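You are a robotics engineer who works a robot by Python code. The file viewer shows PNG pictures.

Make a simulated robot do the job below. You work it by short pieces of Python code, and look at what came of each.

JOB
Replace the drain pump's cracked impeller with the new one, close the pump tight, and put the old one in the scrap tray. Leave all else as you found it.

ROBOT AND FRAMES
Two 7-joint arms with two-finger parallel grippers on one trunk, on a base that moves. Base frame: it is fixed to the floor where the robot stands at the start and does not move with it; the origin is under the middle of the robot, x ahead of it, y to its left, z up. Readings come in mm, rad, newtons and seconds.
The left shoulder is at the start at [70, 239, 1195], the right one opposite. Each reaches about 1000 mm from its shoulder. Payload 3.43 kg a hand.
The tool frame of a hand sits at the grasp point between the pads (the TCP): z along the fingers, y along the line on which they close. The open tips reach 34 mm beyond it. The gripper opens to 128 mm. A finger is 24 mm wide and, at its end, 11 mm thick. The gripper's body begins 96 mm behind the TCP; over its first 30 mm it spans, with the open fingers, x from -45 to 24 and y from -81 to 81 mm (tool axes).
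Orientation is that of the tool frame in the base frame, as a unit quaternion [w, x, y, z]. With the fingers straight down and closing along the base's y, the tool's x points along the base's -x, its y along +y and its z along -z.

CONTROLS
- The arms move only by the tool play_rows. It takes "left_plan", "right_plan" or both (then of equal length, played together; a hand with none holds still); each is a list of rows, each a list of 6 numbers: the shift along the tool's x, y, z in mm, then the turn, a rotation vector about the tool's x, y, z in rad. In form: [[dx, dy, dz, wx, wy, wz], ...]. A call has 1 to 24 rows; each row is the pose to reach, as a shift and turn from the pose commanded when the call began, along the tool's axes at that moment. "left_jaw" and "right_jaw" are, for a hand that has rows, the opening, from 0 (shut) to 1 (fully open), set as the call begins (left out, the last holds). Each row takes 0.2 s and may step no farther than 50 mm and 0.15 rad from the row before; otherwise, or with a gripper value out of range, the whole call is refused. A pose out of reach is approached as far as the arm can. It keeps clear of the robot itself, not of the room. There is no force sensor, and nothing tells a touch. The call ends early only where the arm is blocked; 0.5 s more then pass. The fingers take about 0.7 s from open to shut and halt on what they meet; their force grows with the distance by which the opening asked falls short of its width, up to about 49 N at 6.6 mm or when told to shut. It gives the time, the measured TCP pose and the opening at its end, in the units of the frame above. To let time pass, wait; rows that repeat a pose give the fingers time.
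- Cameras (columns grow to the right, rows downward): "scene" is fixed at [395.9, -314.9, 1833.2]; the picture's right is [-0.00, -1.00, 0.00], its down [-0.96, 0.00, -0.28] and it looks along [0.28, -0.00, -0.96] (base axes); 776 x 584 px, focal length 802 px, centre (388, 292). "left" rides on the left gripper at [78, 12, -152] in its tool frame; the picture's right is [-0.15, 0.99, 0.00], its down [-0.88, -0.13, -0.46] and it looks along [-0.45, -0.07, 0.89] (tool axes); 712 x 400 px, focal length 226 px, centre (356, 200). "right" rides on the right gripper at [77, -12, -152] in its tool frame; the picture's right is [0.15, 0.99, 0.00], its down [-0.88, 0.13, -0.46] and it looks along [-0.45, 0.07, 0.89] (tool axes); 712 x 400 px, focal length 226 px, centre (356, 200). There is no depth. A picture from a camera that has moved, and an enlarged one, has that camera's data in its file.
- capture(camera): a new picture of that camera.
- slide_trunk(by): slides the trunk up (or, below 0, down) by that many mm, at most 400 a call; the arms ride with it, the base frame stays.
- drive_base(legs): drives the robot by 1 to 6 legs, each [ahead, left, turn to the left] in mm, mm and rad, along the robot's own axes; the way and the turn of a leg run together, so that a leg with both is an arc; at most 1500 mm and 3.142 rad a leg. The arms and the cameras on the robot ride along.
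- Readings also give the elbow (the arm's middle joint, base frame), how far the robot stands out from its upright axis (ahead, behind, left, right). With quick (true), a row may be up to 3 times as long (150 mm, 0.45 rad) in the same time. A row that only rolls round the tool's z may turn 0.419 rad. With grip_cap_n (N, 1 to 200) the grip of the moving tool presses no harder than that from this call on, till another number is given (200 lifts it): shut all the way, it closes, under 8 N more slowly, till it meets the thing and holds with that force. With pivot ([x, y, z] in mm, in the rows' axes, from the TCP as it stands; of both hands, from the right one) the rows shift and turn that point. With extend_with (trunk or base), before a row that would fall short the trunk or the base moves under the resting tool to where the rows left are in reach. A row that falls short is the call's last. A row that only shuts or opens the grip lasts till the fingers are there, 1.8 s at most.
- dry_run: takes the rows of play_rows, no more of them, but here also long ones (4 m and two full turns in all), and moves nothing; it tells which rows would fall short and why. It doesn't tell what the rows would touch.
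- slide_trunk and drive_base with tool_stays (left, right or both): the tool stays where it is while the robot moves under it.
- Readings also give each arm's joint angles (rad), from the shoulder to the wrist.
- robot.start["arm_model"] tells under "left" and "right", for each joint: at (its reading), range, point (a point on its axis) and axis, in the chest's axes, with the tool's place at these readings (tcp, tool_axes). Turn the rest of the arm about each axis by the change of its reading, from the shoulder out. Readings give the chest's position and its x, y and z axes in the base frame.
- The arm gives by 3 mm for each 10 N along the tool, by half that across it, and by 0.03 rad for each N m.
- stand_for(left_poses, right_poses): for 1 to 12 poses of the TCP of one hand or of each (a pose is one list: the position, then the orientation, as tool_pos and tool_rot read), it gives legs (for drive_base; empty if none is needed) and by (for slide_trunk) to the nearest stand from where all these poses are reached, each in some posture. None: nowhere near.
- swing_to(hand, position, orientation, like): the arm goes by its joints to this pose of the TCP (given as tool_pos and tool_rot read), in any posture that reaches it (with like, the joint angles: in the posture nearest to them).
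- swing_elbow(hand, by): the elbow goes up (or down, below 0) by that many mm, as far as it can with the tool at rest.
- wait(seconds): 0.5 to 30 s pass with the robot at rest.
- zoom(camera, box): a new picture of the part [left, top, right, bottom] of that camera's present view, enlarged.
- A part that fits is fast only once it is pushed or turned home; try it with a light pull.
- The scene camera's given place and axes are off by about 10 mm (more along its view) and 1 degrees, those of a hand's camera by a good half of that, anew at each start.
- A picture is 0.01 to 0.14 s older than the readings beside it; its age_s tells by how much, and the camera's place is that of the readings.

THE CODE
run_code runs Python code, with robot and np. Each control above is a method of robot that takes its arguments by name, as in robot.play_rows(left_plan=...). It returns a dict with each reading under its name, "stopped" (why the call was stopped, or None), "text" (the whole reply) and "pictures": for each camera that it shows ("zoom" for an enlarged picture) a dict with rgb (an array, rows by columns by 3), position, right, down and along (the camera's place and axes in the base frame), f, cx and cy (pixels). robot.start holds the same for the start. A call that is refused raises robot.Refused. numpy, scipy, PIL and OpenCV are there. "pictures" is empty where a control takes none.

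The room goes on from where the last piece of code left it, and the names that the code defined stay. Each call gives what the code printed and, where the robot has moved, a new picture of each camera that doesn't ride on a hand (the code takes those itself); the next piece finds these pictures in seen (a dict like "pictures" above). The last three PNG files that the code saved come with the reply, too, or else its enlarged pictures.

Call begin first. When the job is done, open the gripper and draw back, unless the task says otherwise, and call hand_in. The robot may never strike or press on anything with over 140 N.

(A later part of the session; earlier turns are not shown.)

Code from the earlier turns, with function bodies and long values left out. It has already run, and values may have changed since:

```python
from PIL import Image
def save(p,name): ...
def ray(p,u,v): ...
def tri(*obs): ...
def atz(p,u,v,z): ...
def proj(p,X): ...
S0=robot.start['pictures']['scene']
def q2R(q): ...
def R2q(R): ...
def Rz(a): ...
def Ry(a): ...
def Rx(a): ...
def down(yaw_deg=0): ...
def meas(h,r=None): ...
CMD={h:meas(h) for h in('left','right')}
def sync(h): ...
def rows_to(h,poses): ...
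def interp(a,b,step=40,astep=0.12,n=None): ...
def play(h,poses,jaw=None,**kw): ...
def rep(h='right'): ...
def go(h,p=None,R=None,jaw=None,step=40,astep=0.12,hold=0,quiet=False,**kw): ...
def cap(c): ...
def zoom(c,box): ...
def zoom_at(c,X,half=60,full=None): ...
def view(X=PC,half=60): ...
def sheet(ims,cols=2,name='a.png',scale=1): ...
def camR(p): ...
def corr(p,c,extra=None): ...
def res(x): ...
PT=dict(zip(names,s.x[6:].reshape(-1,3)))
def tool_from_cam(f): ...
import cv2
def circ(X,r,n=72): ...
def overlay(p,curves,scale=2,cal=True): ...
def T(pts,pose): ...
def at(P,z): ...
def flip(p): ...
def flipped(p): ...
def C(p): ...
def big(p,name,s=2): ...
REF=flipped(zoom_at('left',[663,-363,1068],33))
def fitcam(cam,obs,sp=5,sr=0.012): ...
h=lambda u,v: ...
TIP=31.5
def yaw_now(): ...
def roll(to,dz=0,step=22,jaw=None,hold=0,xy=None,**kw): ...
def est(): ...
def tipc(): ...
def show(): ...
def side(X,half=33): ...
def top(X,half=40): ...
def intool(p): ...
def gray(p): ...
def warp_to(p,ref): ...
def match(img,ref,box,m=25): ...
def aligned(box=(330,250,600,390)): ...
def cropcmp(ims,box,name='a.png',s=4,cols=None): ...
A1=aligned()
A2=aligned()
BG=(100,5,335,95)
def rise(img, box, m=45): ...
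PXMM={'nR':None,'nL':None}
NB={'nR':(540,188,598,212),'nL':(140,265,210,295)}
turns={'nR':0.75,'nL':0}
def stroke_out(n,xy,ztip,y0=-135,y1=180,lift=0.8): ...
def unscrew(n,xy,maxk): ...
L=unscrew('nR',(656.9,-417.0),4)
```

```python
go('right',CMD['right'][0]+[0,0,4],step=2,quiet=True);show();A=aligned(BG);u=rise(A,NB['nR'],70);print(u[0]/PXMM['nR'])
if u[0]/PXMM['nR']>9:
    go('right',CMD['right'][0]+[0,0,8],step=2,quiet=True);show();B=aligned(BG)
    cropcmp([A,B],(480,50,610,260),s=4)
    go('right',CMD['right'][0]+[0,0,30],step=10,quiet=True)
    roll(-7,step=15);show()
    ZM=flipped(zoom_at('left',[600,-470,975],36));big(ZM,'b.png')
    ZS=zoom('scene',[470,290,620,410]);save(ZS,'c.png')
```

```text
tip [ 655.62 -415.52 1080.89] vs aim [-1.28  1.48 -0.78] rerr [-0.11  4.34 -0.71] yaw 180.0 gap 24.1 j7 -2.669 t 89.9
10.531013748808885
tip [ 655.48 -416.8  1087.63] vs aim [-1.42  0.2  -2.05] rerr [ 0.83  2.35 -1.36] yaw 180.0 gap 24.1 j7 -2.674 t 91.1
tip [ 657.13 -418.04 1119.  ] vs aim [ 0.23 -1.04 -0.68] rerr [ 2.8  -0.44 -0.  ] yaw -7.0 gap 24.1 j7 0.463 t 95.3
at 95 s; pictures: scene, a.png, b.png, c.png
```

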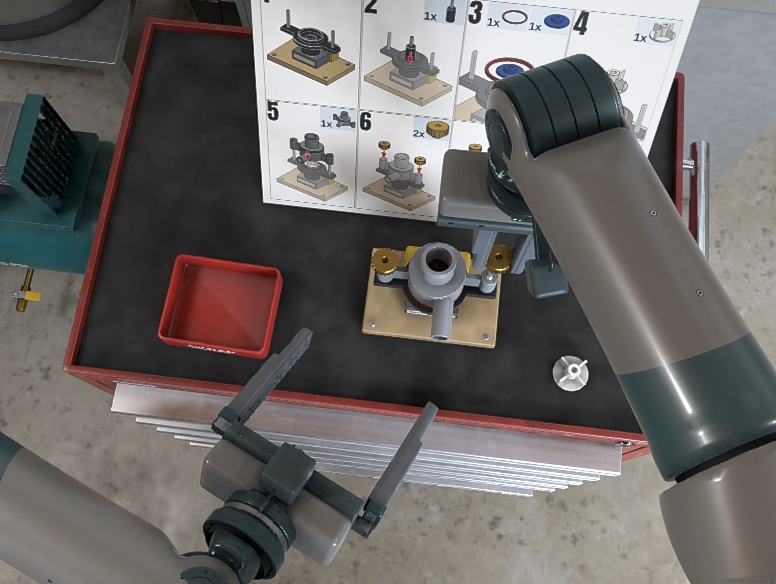

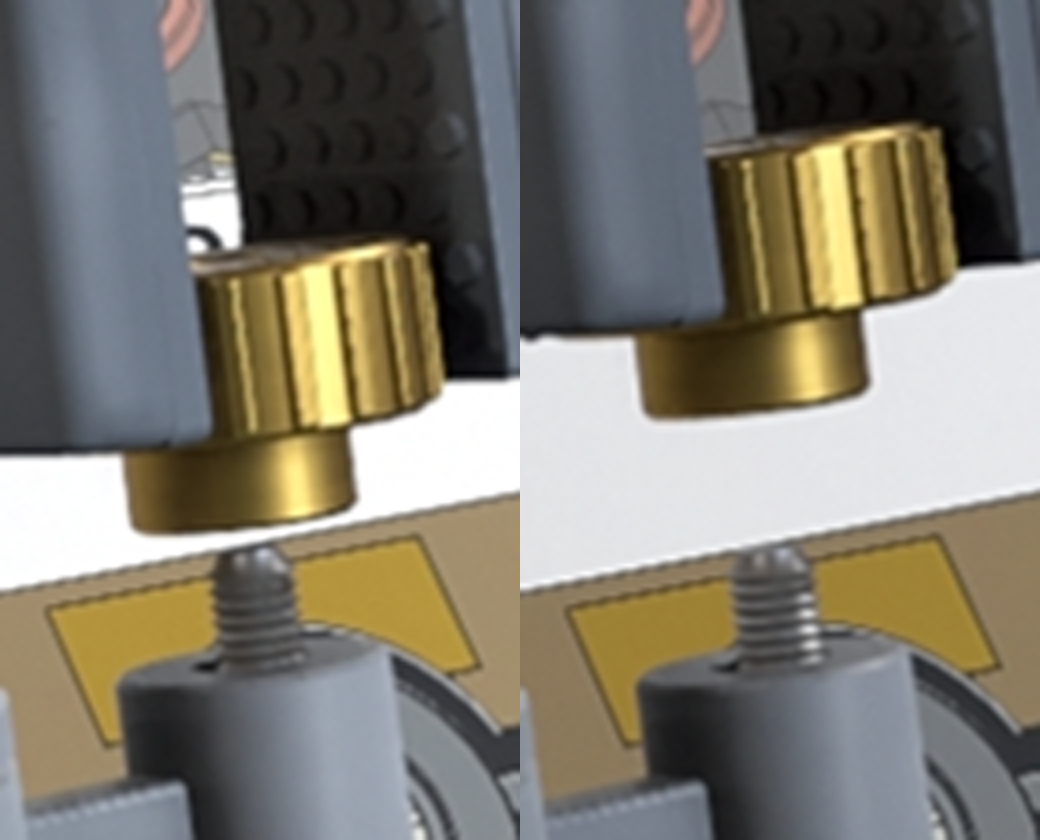

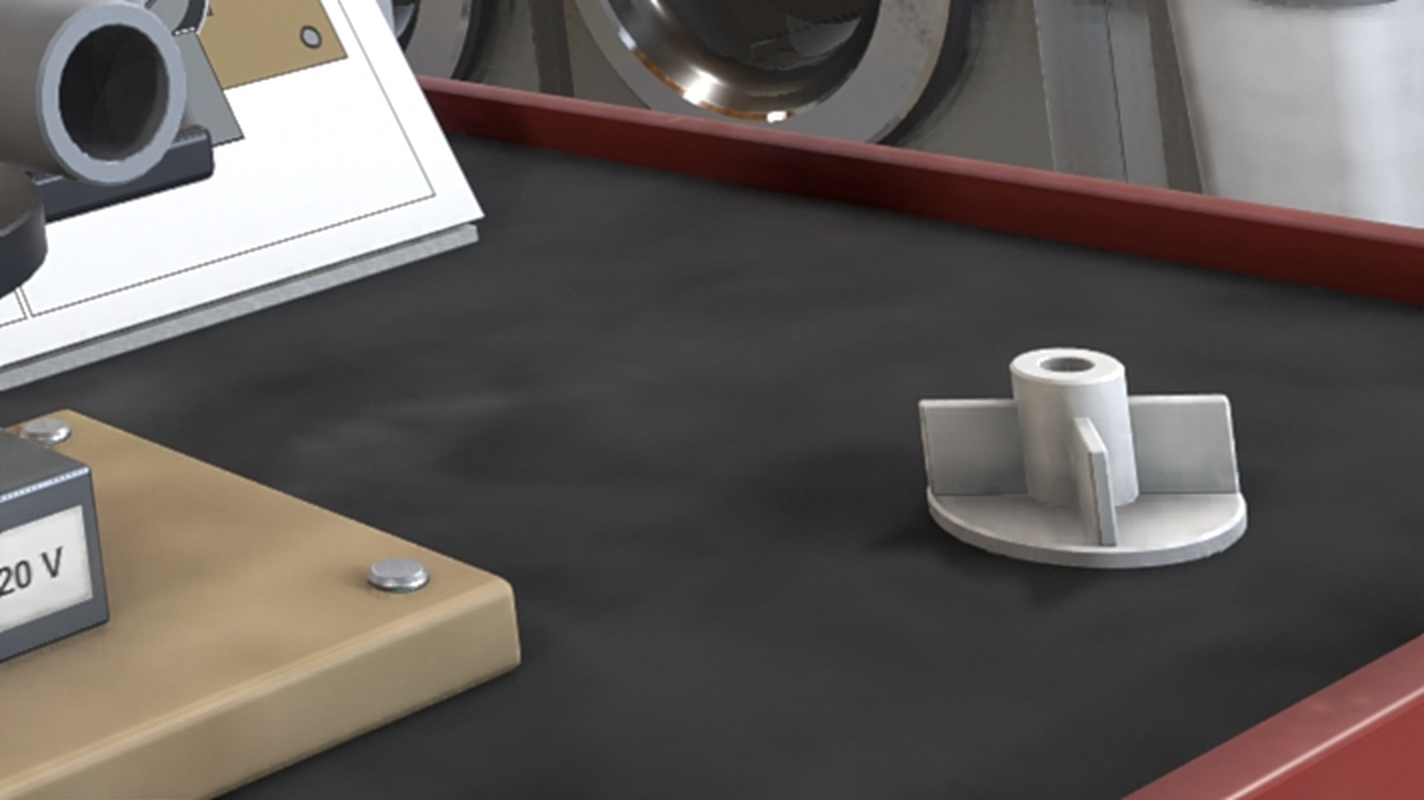

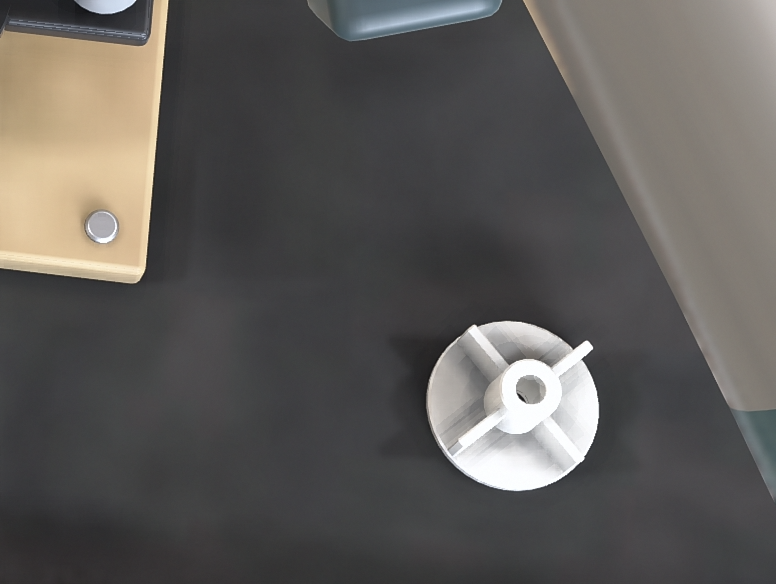

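```python
print('plate corner',tri((C(ZM),519/2,664/2),(C(ZS),141,281)))
IT,e=tri((C(ZM),1067/2,364/2),(C(ZS),531,388));print('imp top',IT,e)
print('board corner',tri((C(ZM),484/2,216/2),(C(dict(S0,cam='scene')),620,241)))
cv=[circ(IT,7),circ(at(IT,963),19),circ(at(IT,965),19),circ(at(IT,978),19)]
Image.fromarray(overlay(ZM,cv)).save('a.png')
Image.fromarray(overlay(ZS,cv,1)).save('b.png')
S0c=C(dict(S0,cam='scene'))
for nm,u,v,z in [('tray',180,254,995),('tray',283,268,995),('tray',267,355,995),('tray',159,340,995),('rimFR',660,440,975),('rimBR',682,75,975),('rimFL',66,368,975),('boardL',263,202,967)]:print(nm,atz(S0c,u,v,z))
```

```text
plate corner (array([ 606.54, -431.28,  961.56]), [0.66, 0.66])
imp top [ 576.57 -514.98  982.62] [0.26, 0.26]
board corner (array([ 731.98, -582.66,  965.53]), [0.66, 0.66])
tray [708.   -79.27 995.  ]
tray [ 690.79 -195.43  995.  ]
tray [ 591.88 -181.34  995.  ]
tray [609.15 -63.28 995.  ]
rimFR [ 500.97 -603.13  975.  ]
rimBR [ 944.53 -675.34  975.  ]
rimFL [582.8   42.69 975.  ]
boardL [ 782.37 -165.24  967.  ]
at 95 s; pictures: a.png, b.png
```

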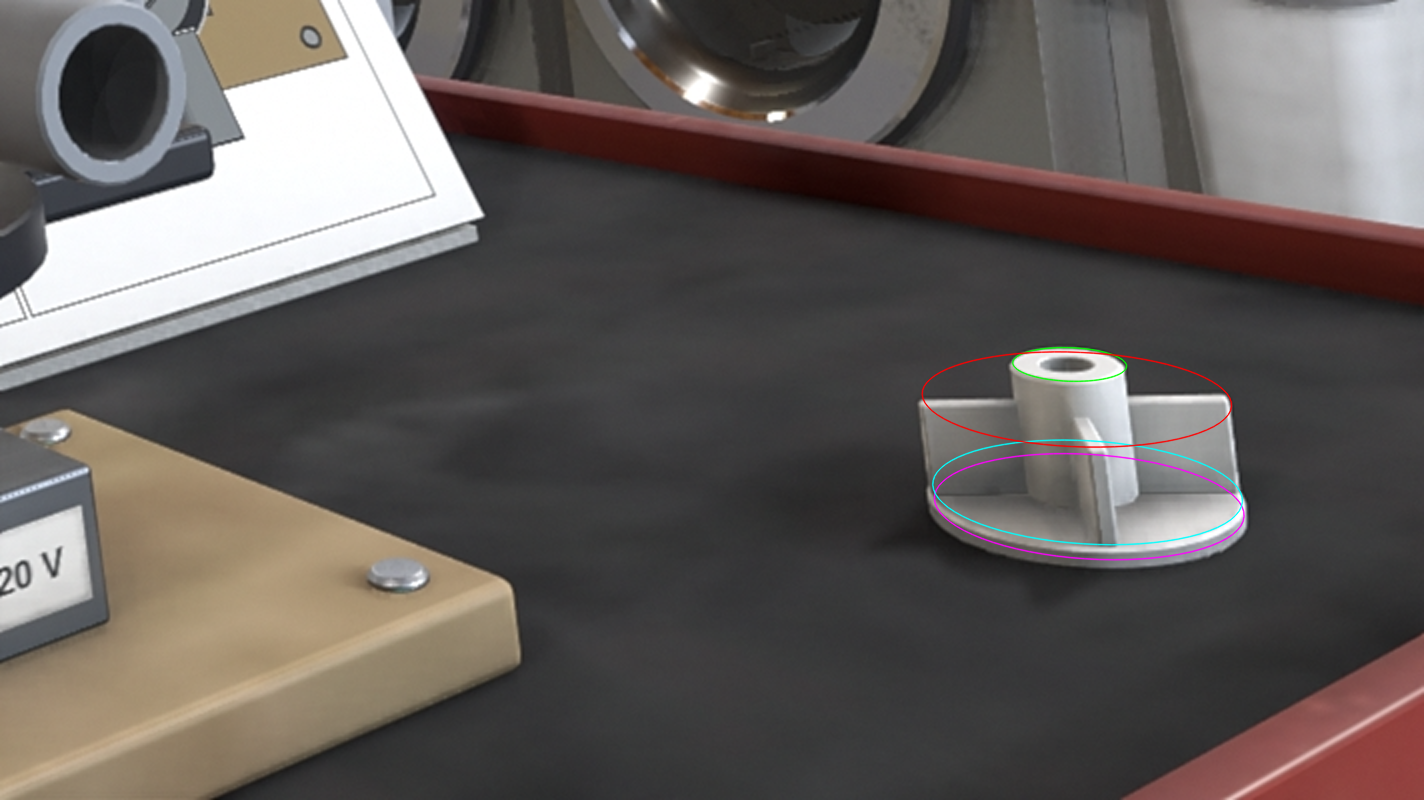

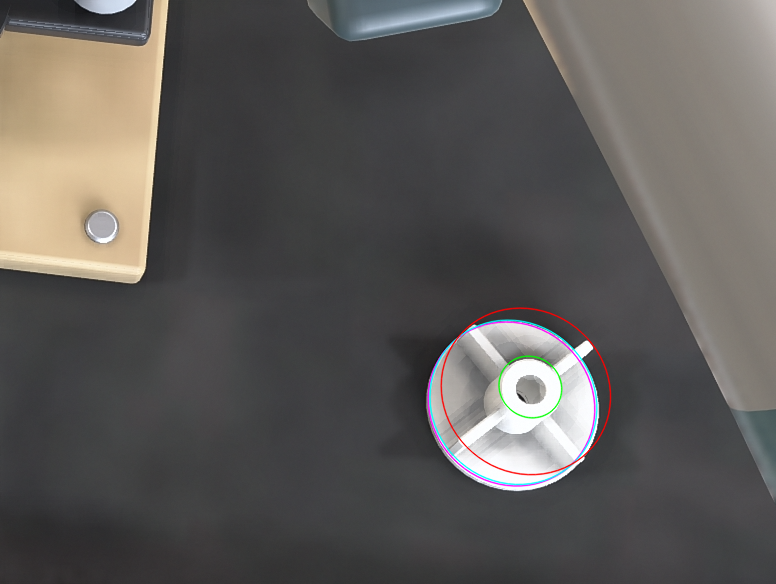

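```python
MAT=961.8
SPOT={'nR':np.array([572,-458.]),'nL':np.array([600,-572.])}
go('right',[600,-470,1150],quiet=True)
go('right',[572,-458,1060],quiet=True)
go('right',[572,-458,MAT+TIP+7.4+3],step=15,quiet=True);show()
z=side([572,-458,975],33)
Image.fromarray(overlay(z,[circ([572,-458,MAT],7.3)])).save('a.png')
```

```text
tip [ 570.66 -457.39  970.32] vs aim [-1.34  0.61 -1.88] rerr [0.52 0.49 0.93] yaw -7.0 gap 24.1 j7 0.618 t 100.2
at 100 s; pictures: scene, a.png
```

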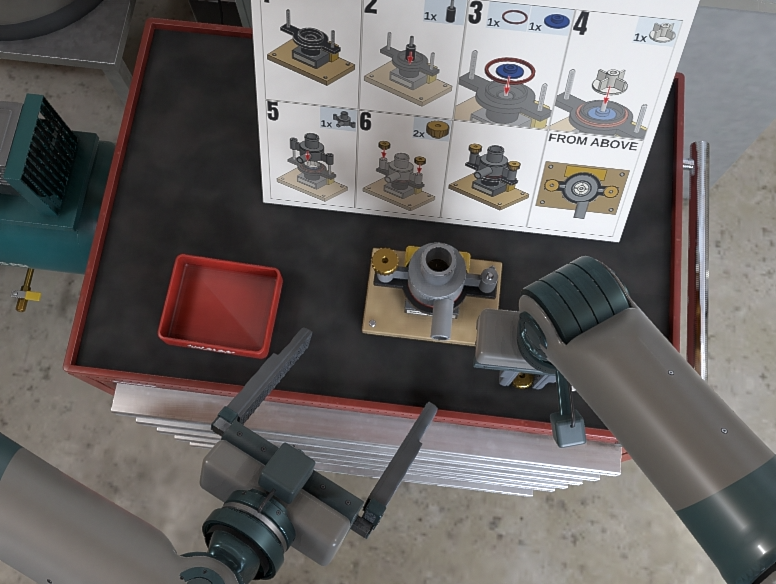

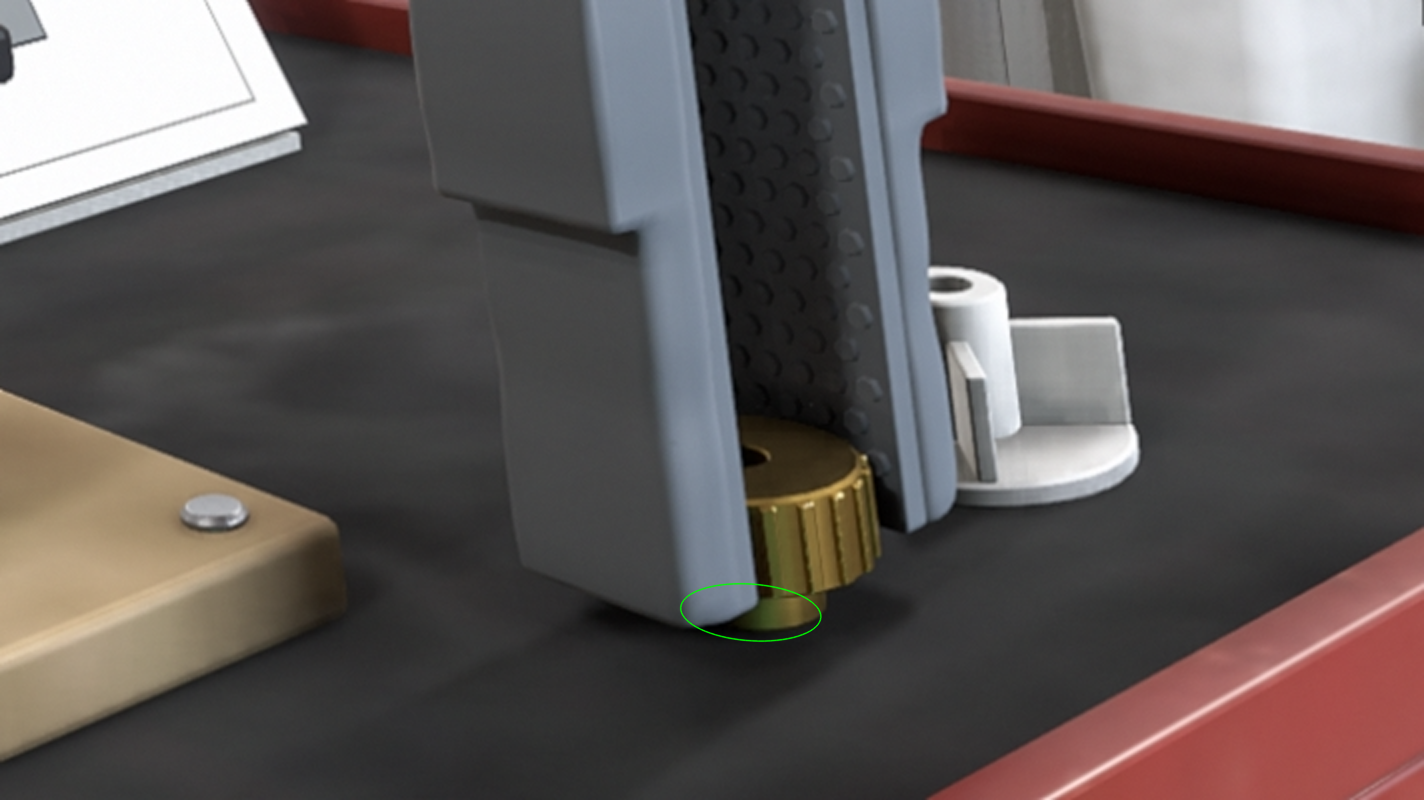

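```python
go('right',CMD['right'][0]-[0,0,2.4],hold=1,quiet=True);show();ZPLACE=CMD['right'][0][2];print(ZPLACE)
go('right',jaw=37/128,hold=3,quiet=True)
go('right',CMD['right'][0]+[0,0,40],step=15,quiet=True)
a=side([572,-458,975],33)
go('right',[572,-458,1150],quiet=True)
go('right',[670.7,-310.3,1150],quiet=True)
roll(-97)
go('right',[670.7,-310.3,1118],step=15,quiet=True);show()
b=top(PT['nL']);c=side([660,-340,1075])
sheet([a,b,c],name='a.png')
```

```text
tip [ 571.73 -458.35  969.21] vs aim [-0.27 -0.35 -0.59] rerr [0.79 0.65 2.11] yaw -7.0 gap 24.1 j7 0.618 t 100.7
1001.3
tip [ 670.03 -309.02 1087.17] vs aim [-0.67  1.28  0.67] rerr [2.29 5.85 4.75] yaw -97.0 gap 37.1 j7 2.238 t 108.3
at 108 s; pictures: scene, a.png
```

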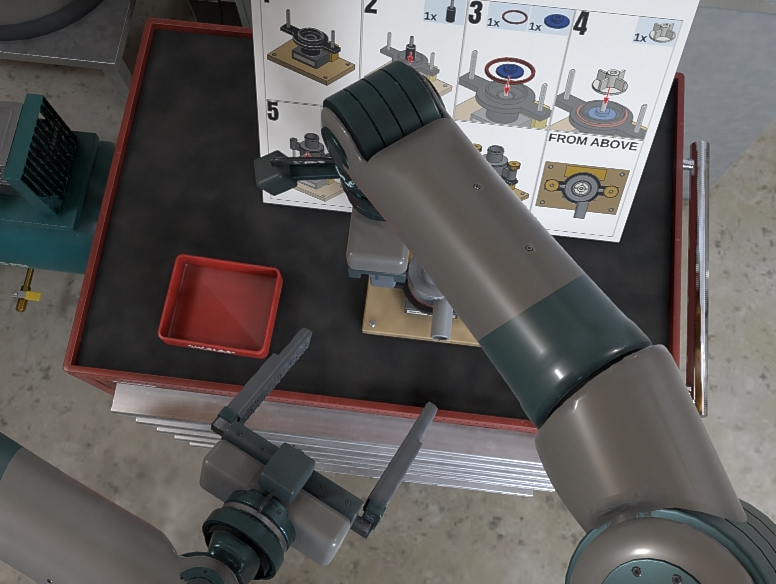

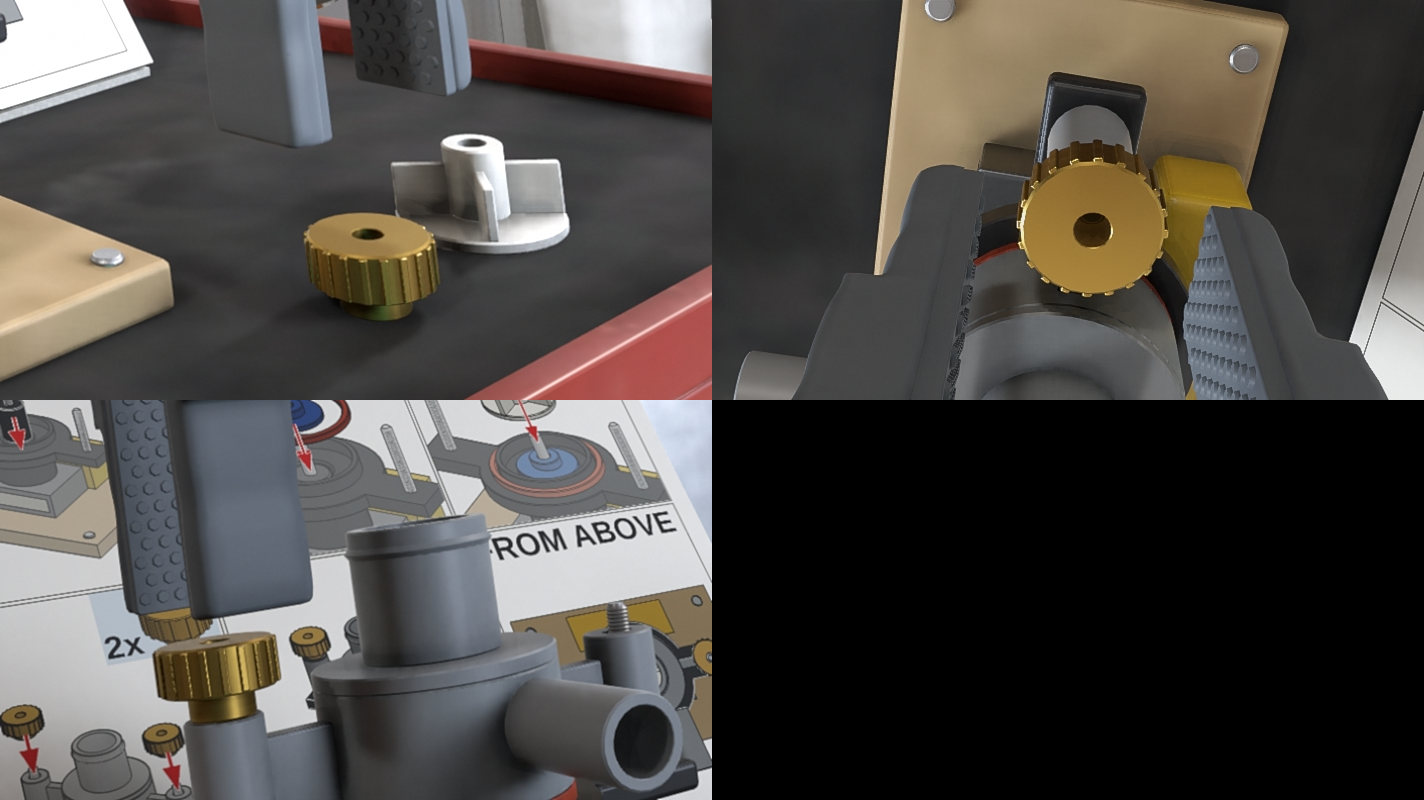

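```python
print('nut in tool',atz(intool(b),381,229,TIP+6.3),'world',atz(C(b),381,229,1080.3))
BG=(360,5,600,95)
NB['nL']=(150,262,205,292)
go('right',[670.9,-310.4,1102.5],step=8,quiet=True);show()
L=[]
for k in range(2):
    ok=stroke_out('nL',(670.9,-310.4),1071.0+turns['nL'],y0=-130,y1=185);show()
    A=aligned(BG);L.append(A);u=rise(A,NB['nL']);print('turns',turns,'rise mm',u[0]/PXMM['nL'],u)
    if not ok:break
cropcmp([REF]+L,(70,180,220,340),s=3)
big(top(PT['nL']),'b.png',1)
```

```text
nut in tool [ 1.26  1.05 37.8 ] world [ 671.21 -308.12 1080.3 ]
tip [ 670.55 -310.85 1071.  ] vs aim [-0.35 -0.45  0.  ] rerr [3.18 4.49 5.7 ] yaw -97.0 gap 37.1 j7 2.246 t 109.0
tip [ 670.5  -309.42 1071.61] vs aim [-0.4   0.98 -0.19] rerr [2.13 6.38 4.74] yaw 185.0 gap 24.3 j7 -2.564 t 117.4
turns {'nR': 4.25, 'nL': 0.875} rise mm 0.8324927830646259 (np.float32(3.7069702), np.float32(-1.6592865), 0.8918704986572266)
tip [ 669.91 -309.29 1071.17] vs aim [-0.99  1.11 -1.51] rerr [1.59 4.45 1.72] yaw 185.0 gap 24.5 j7 -2.56 t 128.3
turns {'nR': 4.25, 'nL': 1.75} rise mm 1.7787876791019046 (np.float32(7.920685), np.float32(-1.8027954), 0.9932650327682495)
at 128 s; pictures: scene, a.png, b.png
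```

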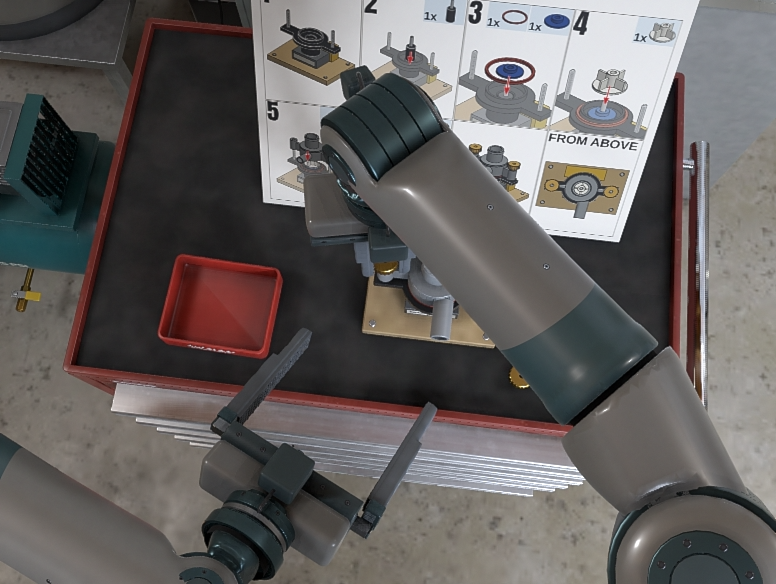

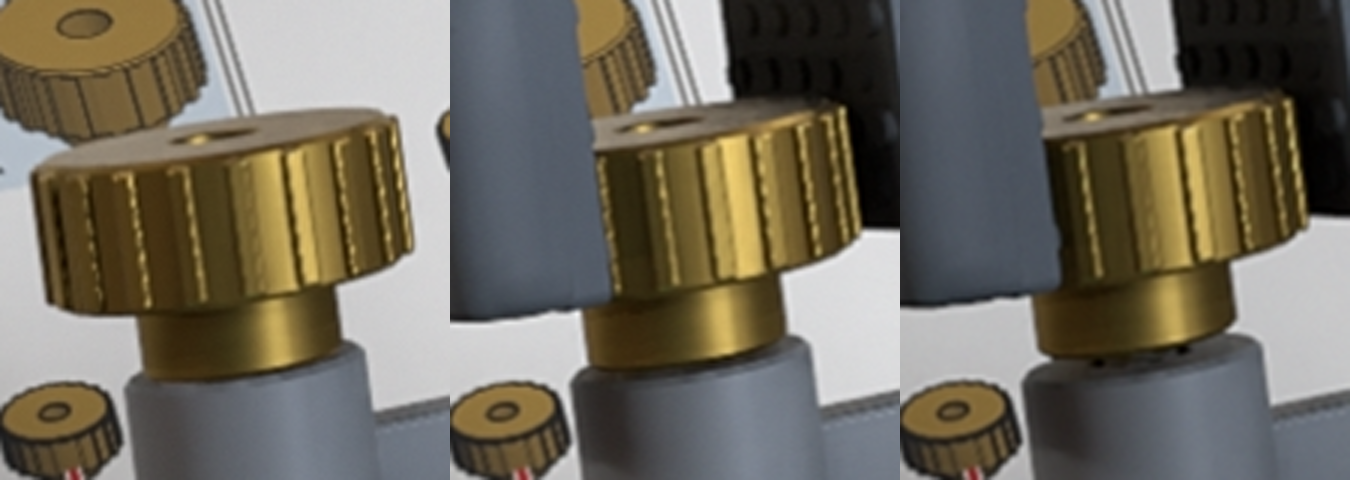

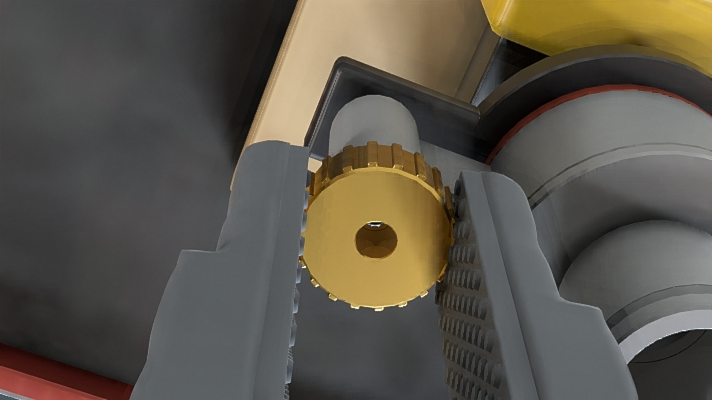

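```python
def unscrew(n,xy,maxk,**kw):
    L=[]
    for k in range(maxk):
        ok=stroke_out(n,xy,1071.0+turns[n],**kw)
        if not ok:show();break
        go('right',CMD['right'][0]+[0,0,2.5],hold=1,quiet=True);show()
        A=aligned(BG);L.append(A);u=rise(A,NB[n],60);mm=u[0]/PXMM[n];print('turns',turns[n],'rise mm',mm,u)
        if abs(mm-turns[n])>0.9:print('off the thread?');break
        go('right',CMD['right'][0]-[0,0,2.5],quiet=True)
    return L
L=unscrew('nL',(670.9,-310.2),4,y0=-130,y1=185)
cropcmp(L,(70,160,220,340),s=3)
```

```text
tip [ 669.89 -308.48 1073.2 ] vs aim [-1.01  1.72 -2.85] rerr [1.71 8.73 5.77] yaw 185.0 gap 24.4 j7 -2.567 t 139.5
turns 2.625 rise mm 2.6338901080982846 (np.float32(11.7283325), np.float32(-1.863205), 0.892983078956604)
tip [ 670.3  -309.36 1073.23] vs aim [-0.6   0.84 -3.69] rerr [1.75 2.74 0.36] yaw 185.0 gap 24.3 j7 -2.56 t 152.0
turns 3.5 rise mm 3.5277969673055147 (np.float32(15.708771), np.float32(-2.7268982), 0.9822234511375427)
tip [ 672.03 -309.22 1076.48] vs aim [ 1.13  0.98 -1.32] rerr [-0.35  1.58  1.31] yaw 185.0 gap 24.2 j7 -2.557 t 164.0
turns 4.375 rise mm 6.316983611320922 (np.float32(28.128616), np.float32(-2.27359), 0.8908522129058838)
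off the thread?
at 164 s; pictures: scene, a.png
```

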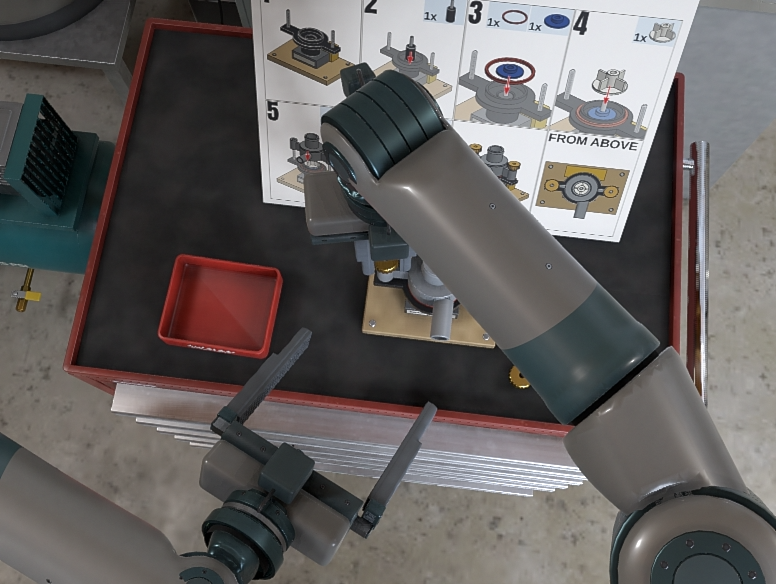

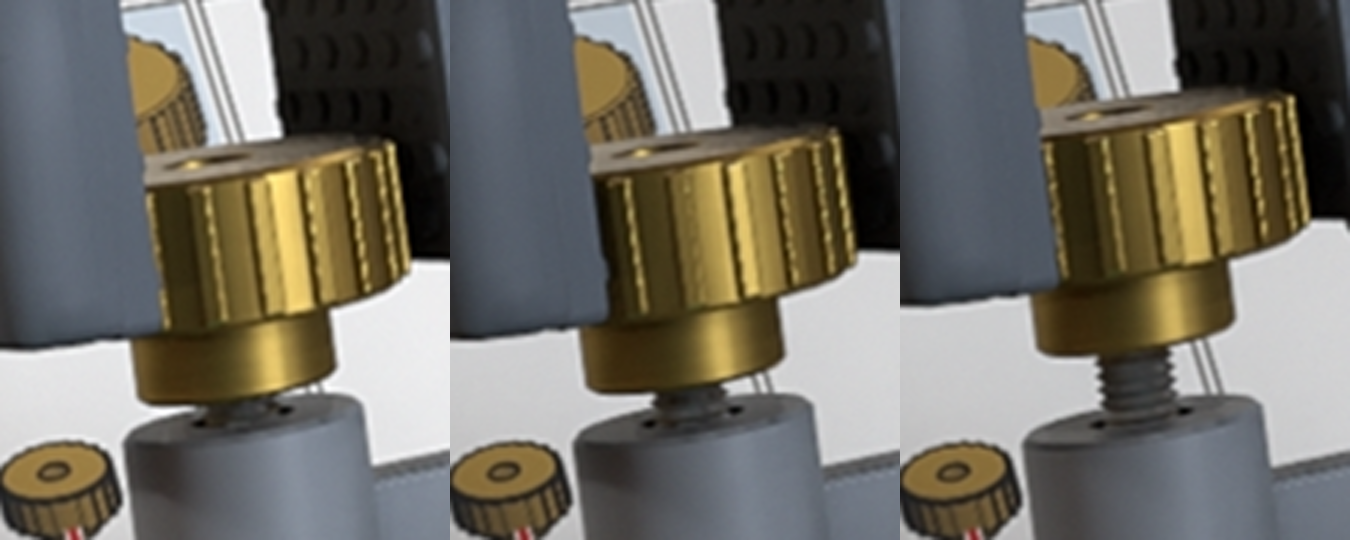

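```python
go('right',CMD['right'][0]+[0,0,4],step=2,quiet=True);A=aligned(BG);u=rise(A,NB['nL'],70);print(u[0]/PXMM['nL'])
assert u[0]/PXMM['nL']>9
go('right',CMD['right'][0]+[0,0,8],step=3,quiet=True)
go('right',[670.9,-310.2,1165],step=15,quiet=True)
roll(-7,step=15)
SPOT['nL']=np.array([598,-570.])
go('right',[598,-570,1165],quiet=True)
go('right',[598,-570,1050],quiet=True)
go('right',[598,-570,ZPLACE+2.4],step=15,quiet=True);show()
z=side([598,-570,975],33)
Image.fromarray(overlay(z,[circ([598,-570,MAT],7.3)])).save('a.png')
big(top([598,-570,978],60),'b.png',1)
```

```text
11.404637116635001
tip [ 597.95 -571.18  972.8 ] vs aim [-0.05 -1.18  0.6 ] rerr [ 2.08  3.29 -1.38] yaw -7.0 gap 24.2 j7 0.318 t 174.5
at 174 s; pictures: scene, a.png, b.png
```

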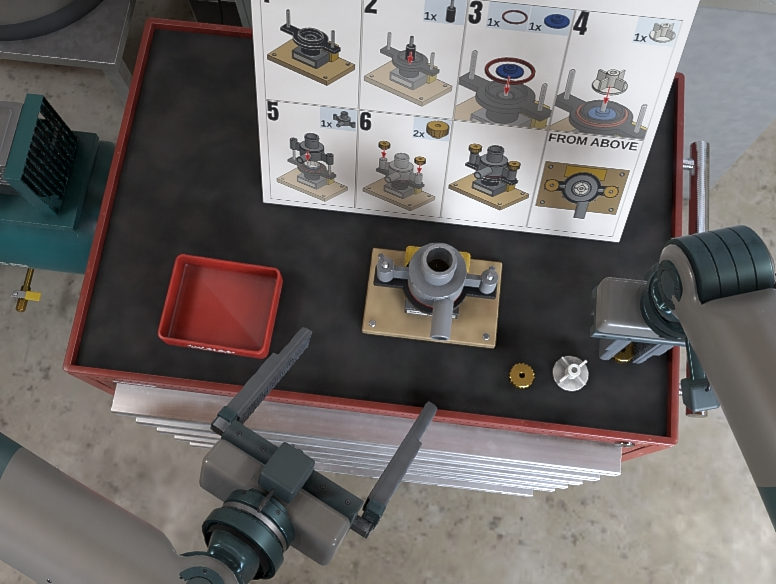

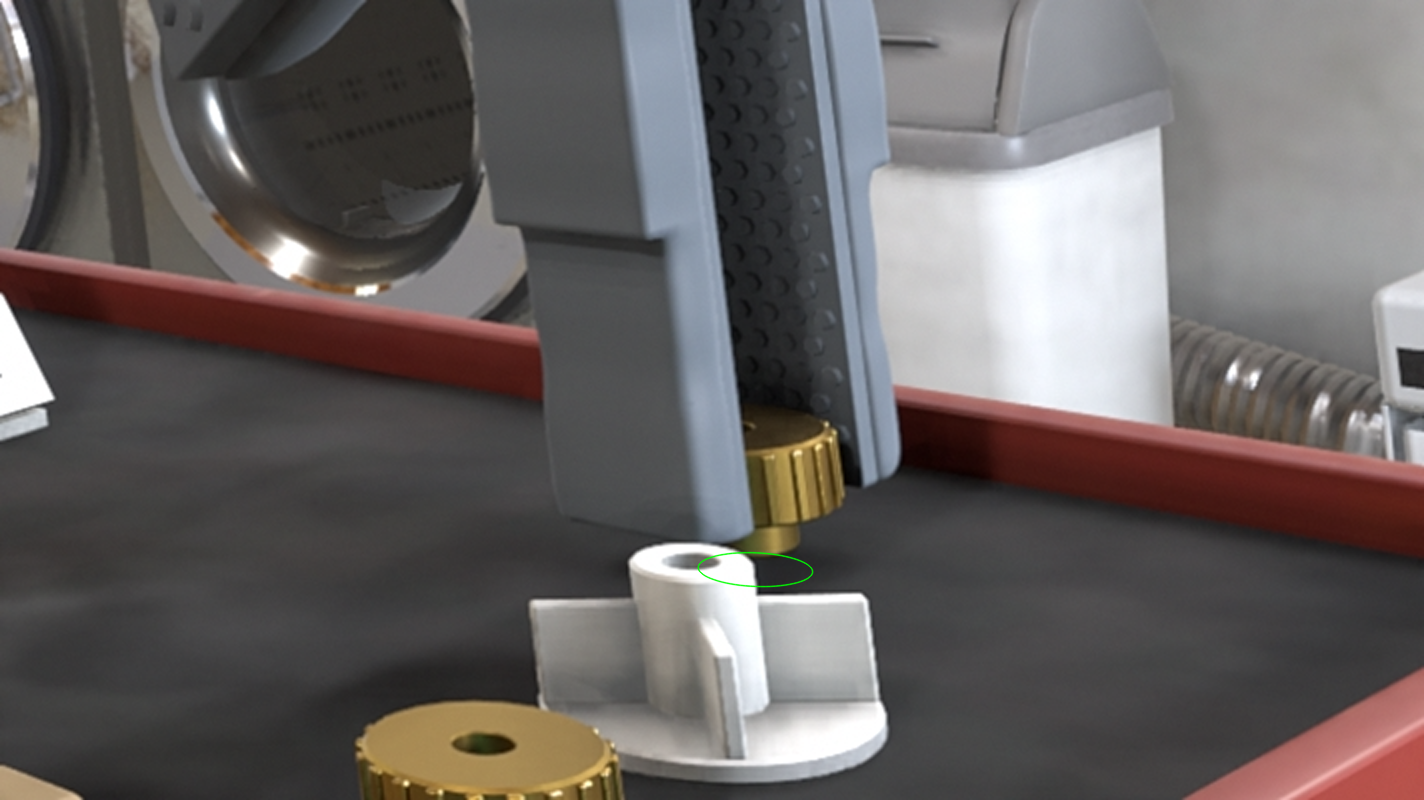

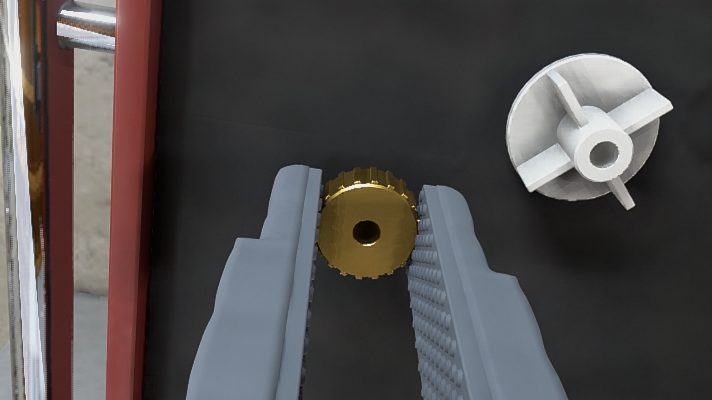

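```python
go('right',CMD['right'][0]-[0,0,4.2],step=2,hold=1,quiet=True);show();a=side([598,-570,975],33)
go('right',jaw=37/128,hold=3,quiet=True)
go('right',CMD['right'][0]+[0,0,40],step=15,quiet=True)
b=side([598,-570,975],33)
go('right',[598,-570,1160],quiet=True)
go('right',[663.8,-363.5,1160],jaw=50/128,quiet=True)
go('right',[663.8,-363.5,1140],quiet=True);show()
c=side([663,-363,1075],40);d=top([663,-363,1090],60)
sheet([a,b,c,d],name='a.png')
```

```text
tip [ 596.86 -570.49  969.54] vs aim [-1.14 -0.49  1.54] rerr [1.76 1.56 0.49] yaw -7.0 gap 24.2 j7 0.318 t 175.3
tip [ 663.68 -363.89 1109.05] vs aim [-0.12 -0.39  0.55] rerr [ 1.07 -1.25  2.18] yaw -7.0 gap 50.4 j7 0.588 t 181.7
at 182 s; pictures: scene, a.png
```

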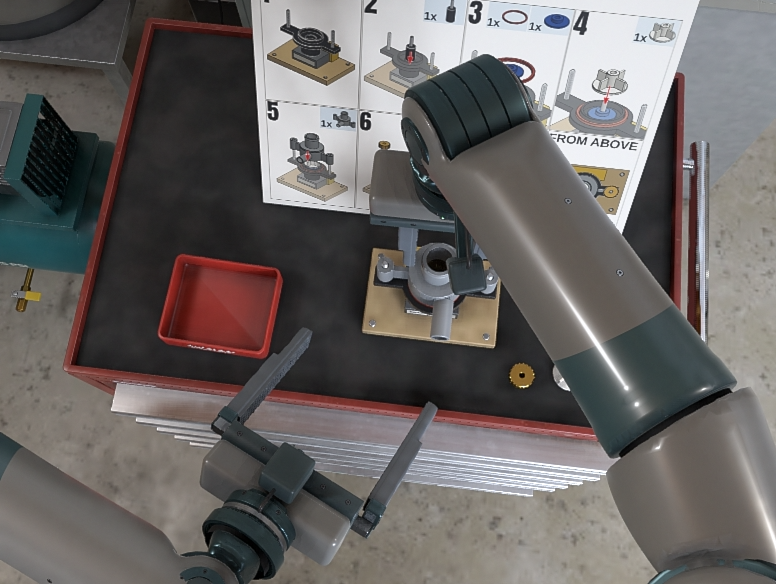

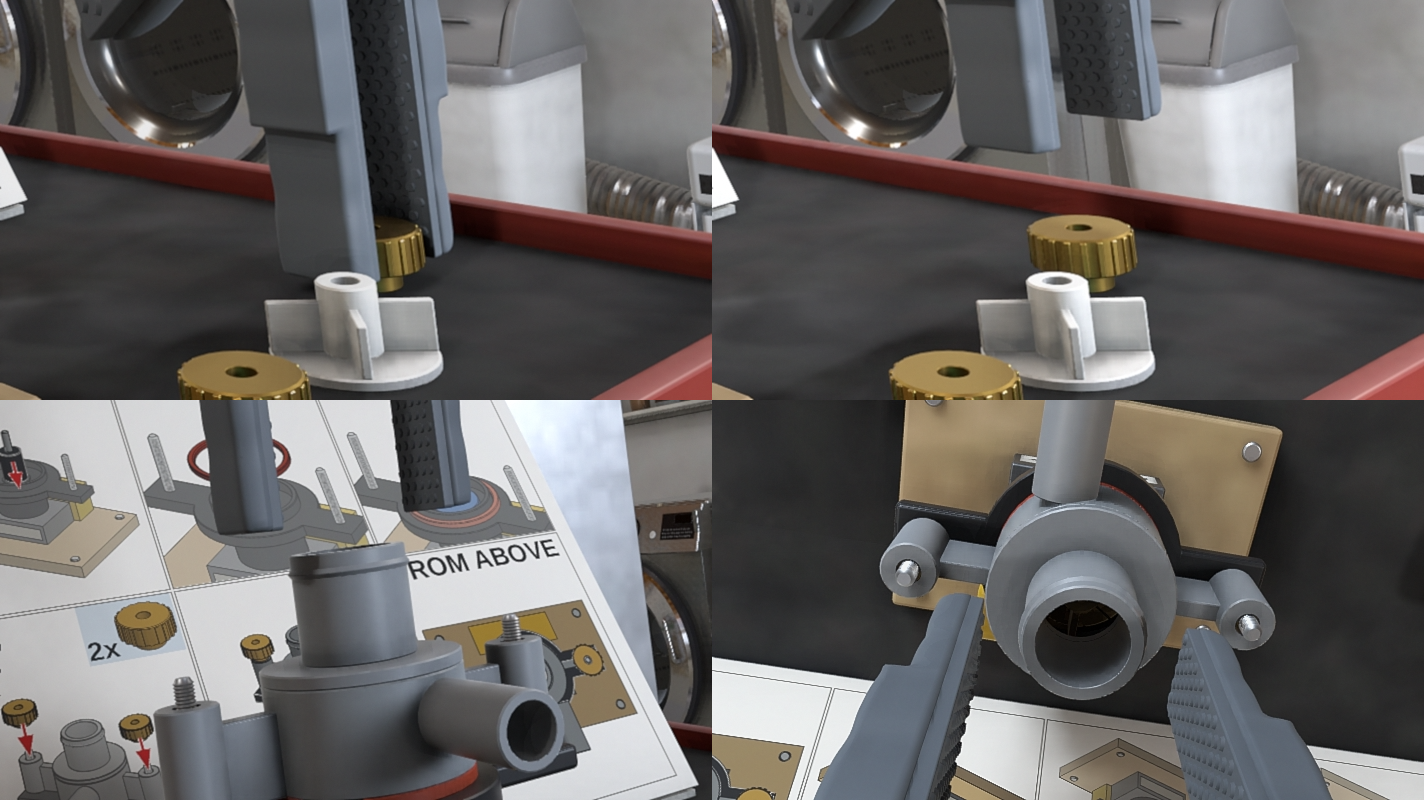

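```python
print('inlet',atz(C(d),1084-712,645-400,1099.5),atz(intool(d),1084-712,645-400,TIP+9.5))
go('right',[663.8,-363.4,1073.5+TIP],step=12,quiet=True);show()
a=side([663,-363,1060],45);HREF=a
go('right',jaw=0,hold=4,quiet=True);show()
HG=CMD['right'][0].copy()
b=side([663,-363,1060],45);HT0=top([663,-363,1070],60)
go('right',CMD['right'][0]+[0,0,6],step=2,quiet=True);show()
c=side([663,-363,1060],45)
sheet([a,b,c,HT0],name='a.png')
```

```text
inlet [ 665.43 -362.2  1099.5 ] [-1.5   1.87 41.  ]
tip [ 663.23 -363.36 1073.51] vs aim [-0.57  0.04  0.01] rerr [-2.36 -2.07  1.72] yaw -7.0 gap 50.4 j7 0.618 t 182.9
tip [ 662.97 -363.6  1073.45] vs aim [-0.83 -0.2  -0.05] rerr [-1.03 -1.2   1.89] yaw -7.0 gap 31.7 j7 0.618 t 184.2
tip [ 663.69 -363.34 1078.87] vs aim [-0.11  0.06 -0.63] rerr [ 1.28 -0.21  2.37] yaw -7.0 gap 31.7 j7 0.609 t 185.3
at 185 s; pictures: scene, a.png
```

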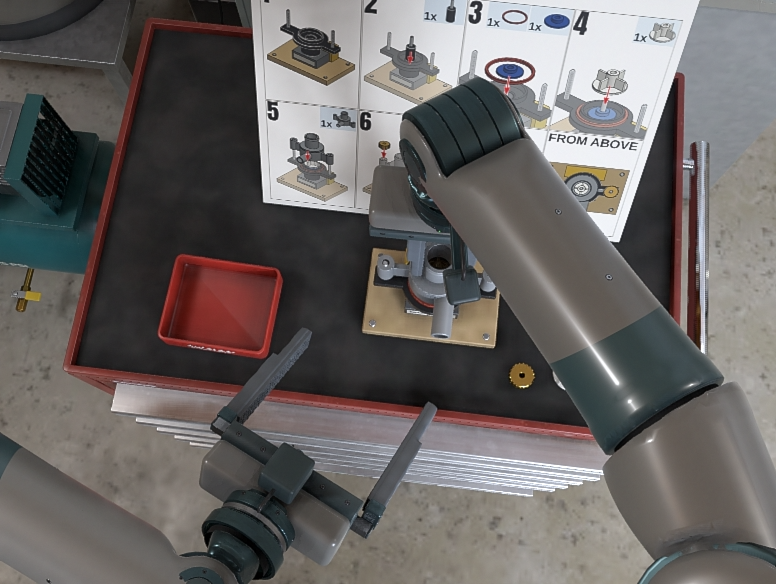

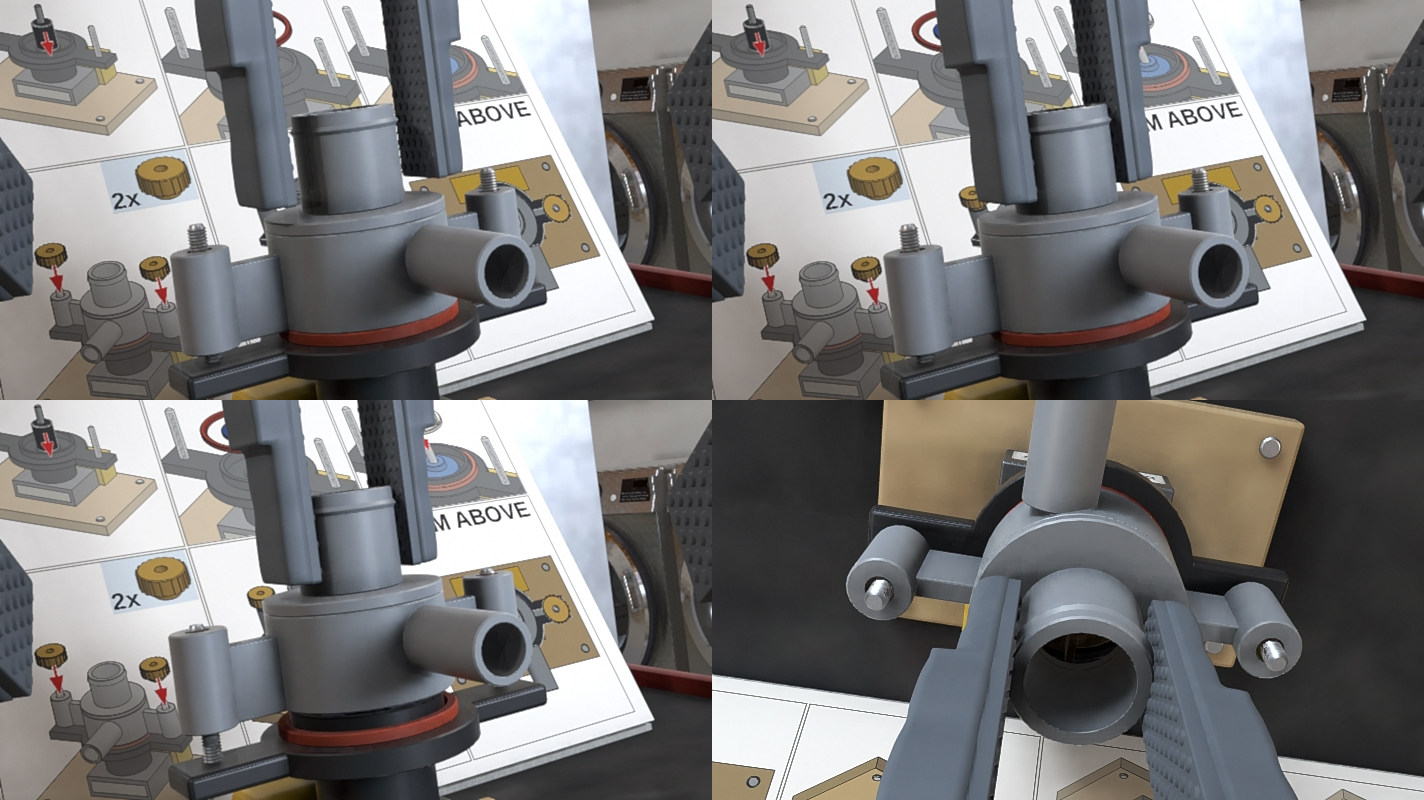

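```python
go('right',HG+[0,0,25],step=4,quiet=True);show();a=side([663,-363,1060],45)
go('right',HG+[0,0,47],step=4,quiet=True);show();HOFF=side([663,-363,1075],45);HOFFT=top([663,-363,1100],70);HOFFP=CMD['right'][0].copy()
go('right',HG+[0,0,70],step=10,quiet=True);show();c=side([663,-363,1075],55)
sheet([a,HOFF,c,HOFFT],name='a.png')
big(side([663,-363,1045],33),'b.png')
```

```text
tip [ 662.49 -363.79 1097.98] vs aim [-1.31 -0.39 -0.52] rerr [ 1.32 -0.24  2.87] yaw -7.0 gap 31.7 j7 0.599 t 186.6
tip [ 662.84 -364.41 1119.15] vs aim [-0.96 -1.01 -1.35] rerr [-0.04  0.04  3.19] yaw -7.0 gap 31.7 j7 0.583 t 188.2
tip [ 663.53 -363.47 1144.74] vs aim [-0.27 -0.07  1.24] rerr [ 1.54 -1.02  2.61] yaw -7.0 gap 31.7 j7 0.565 t 189.4
at 189 s; pictures: scene, a.png, b.png
```

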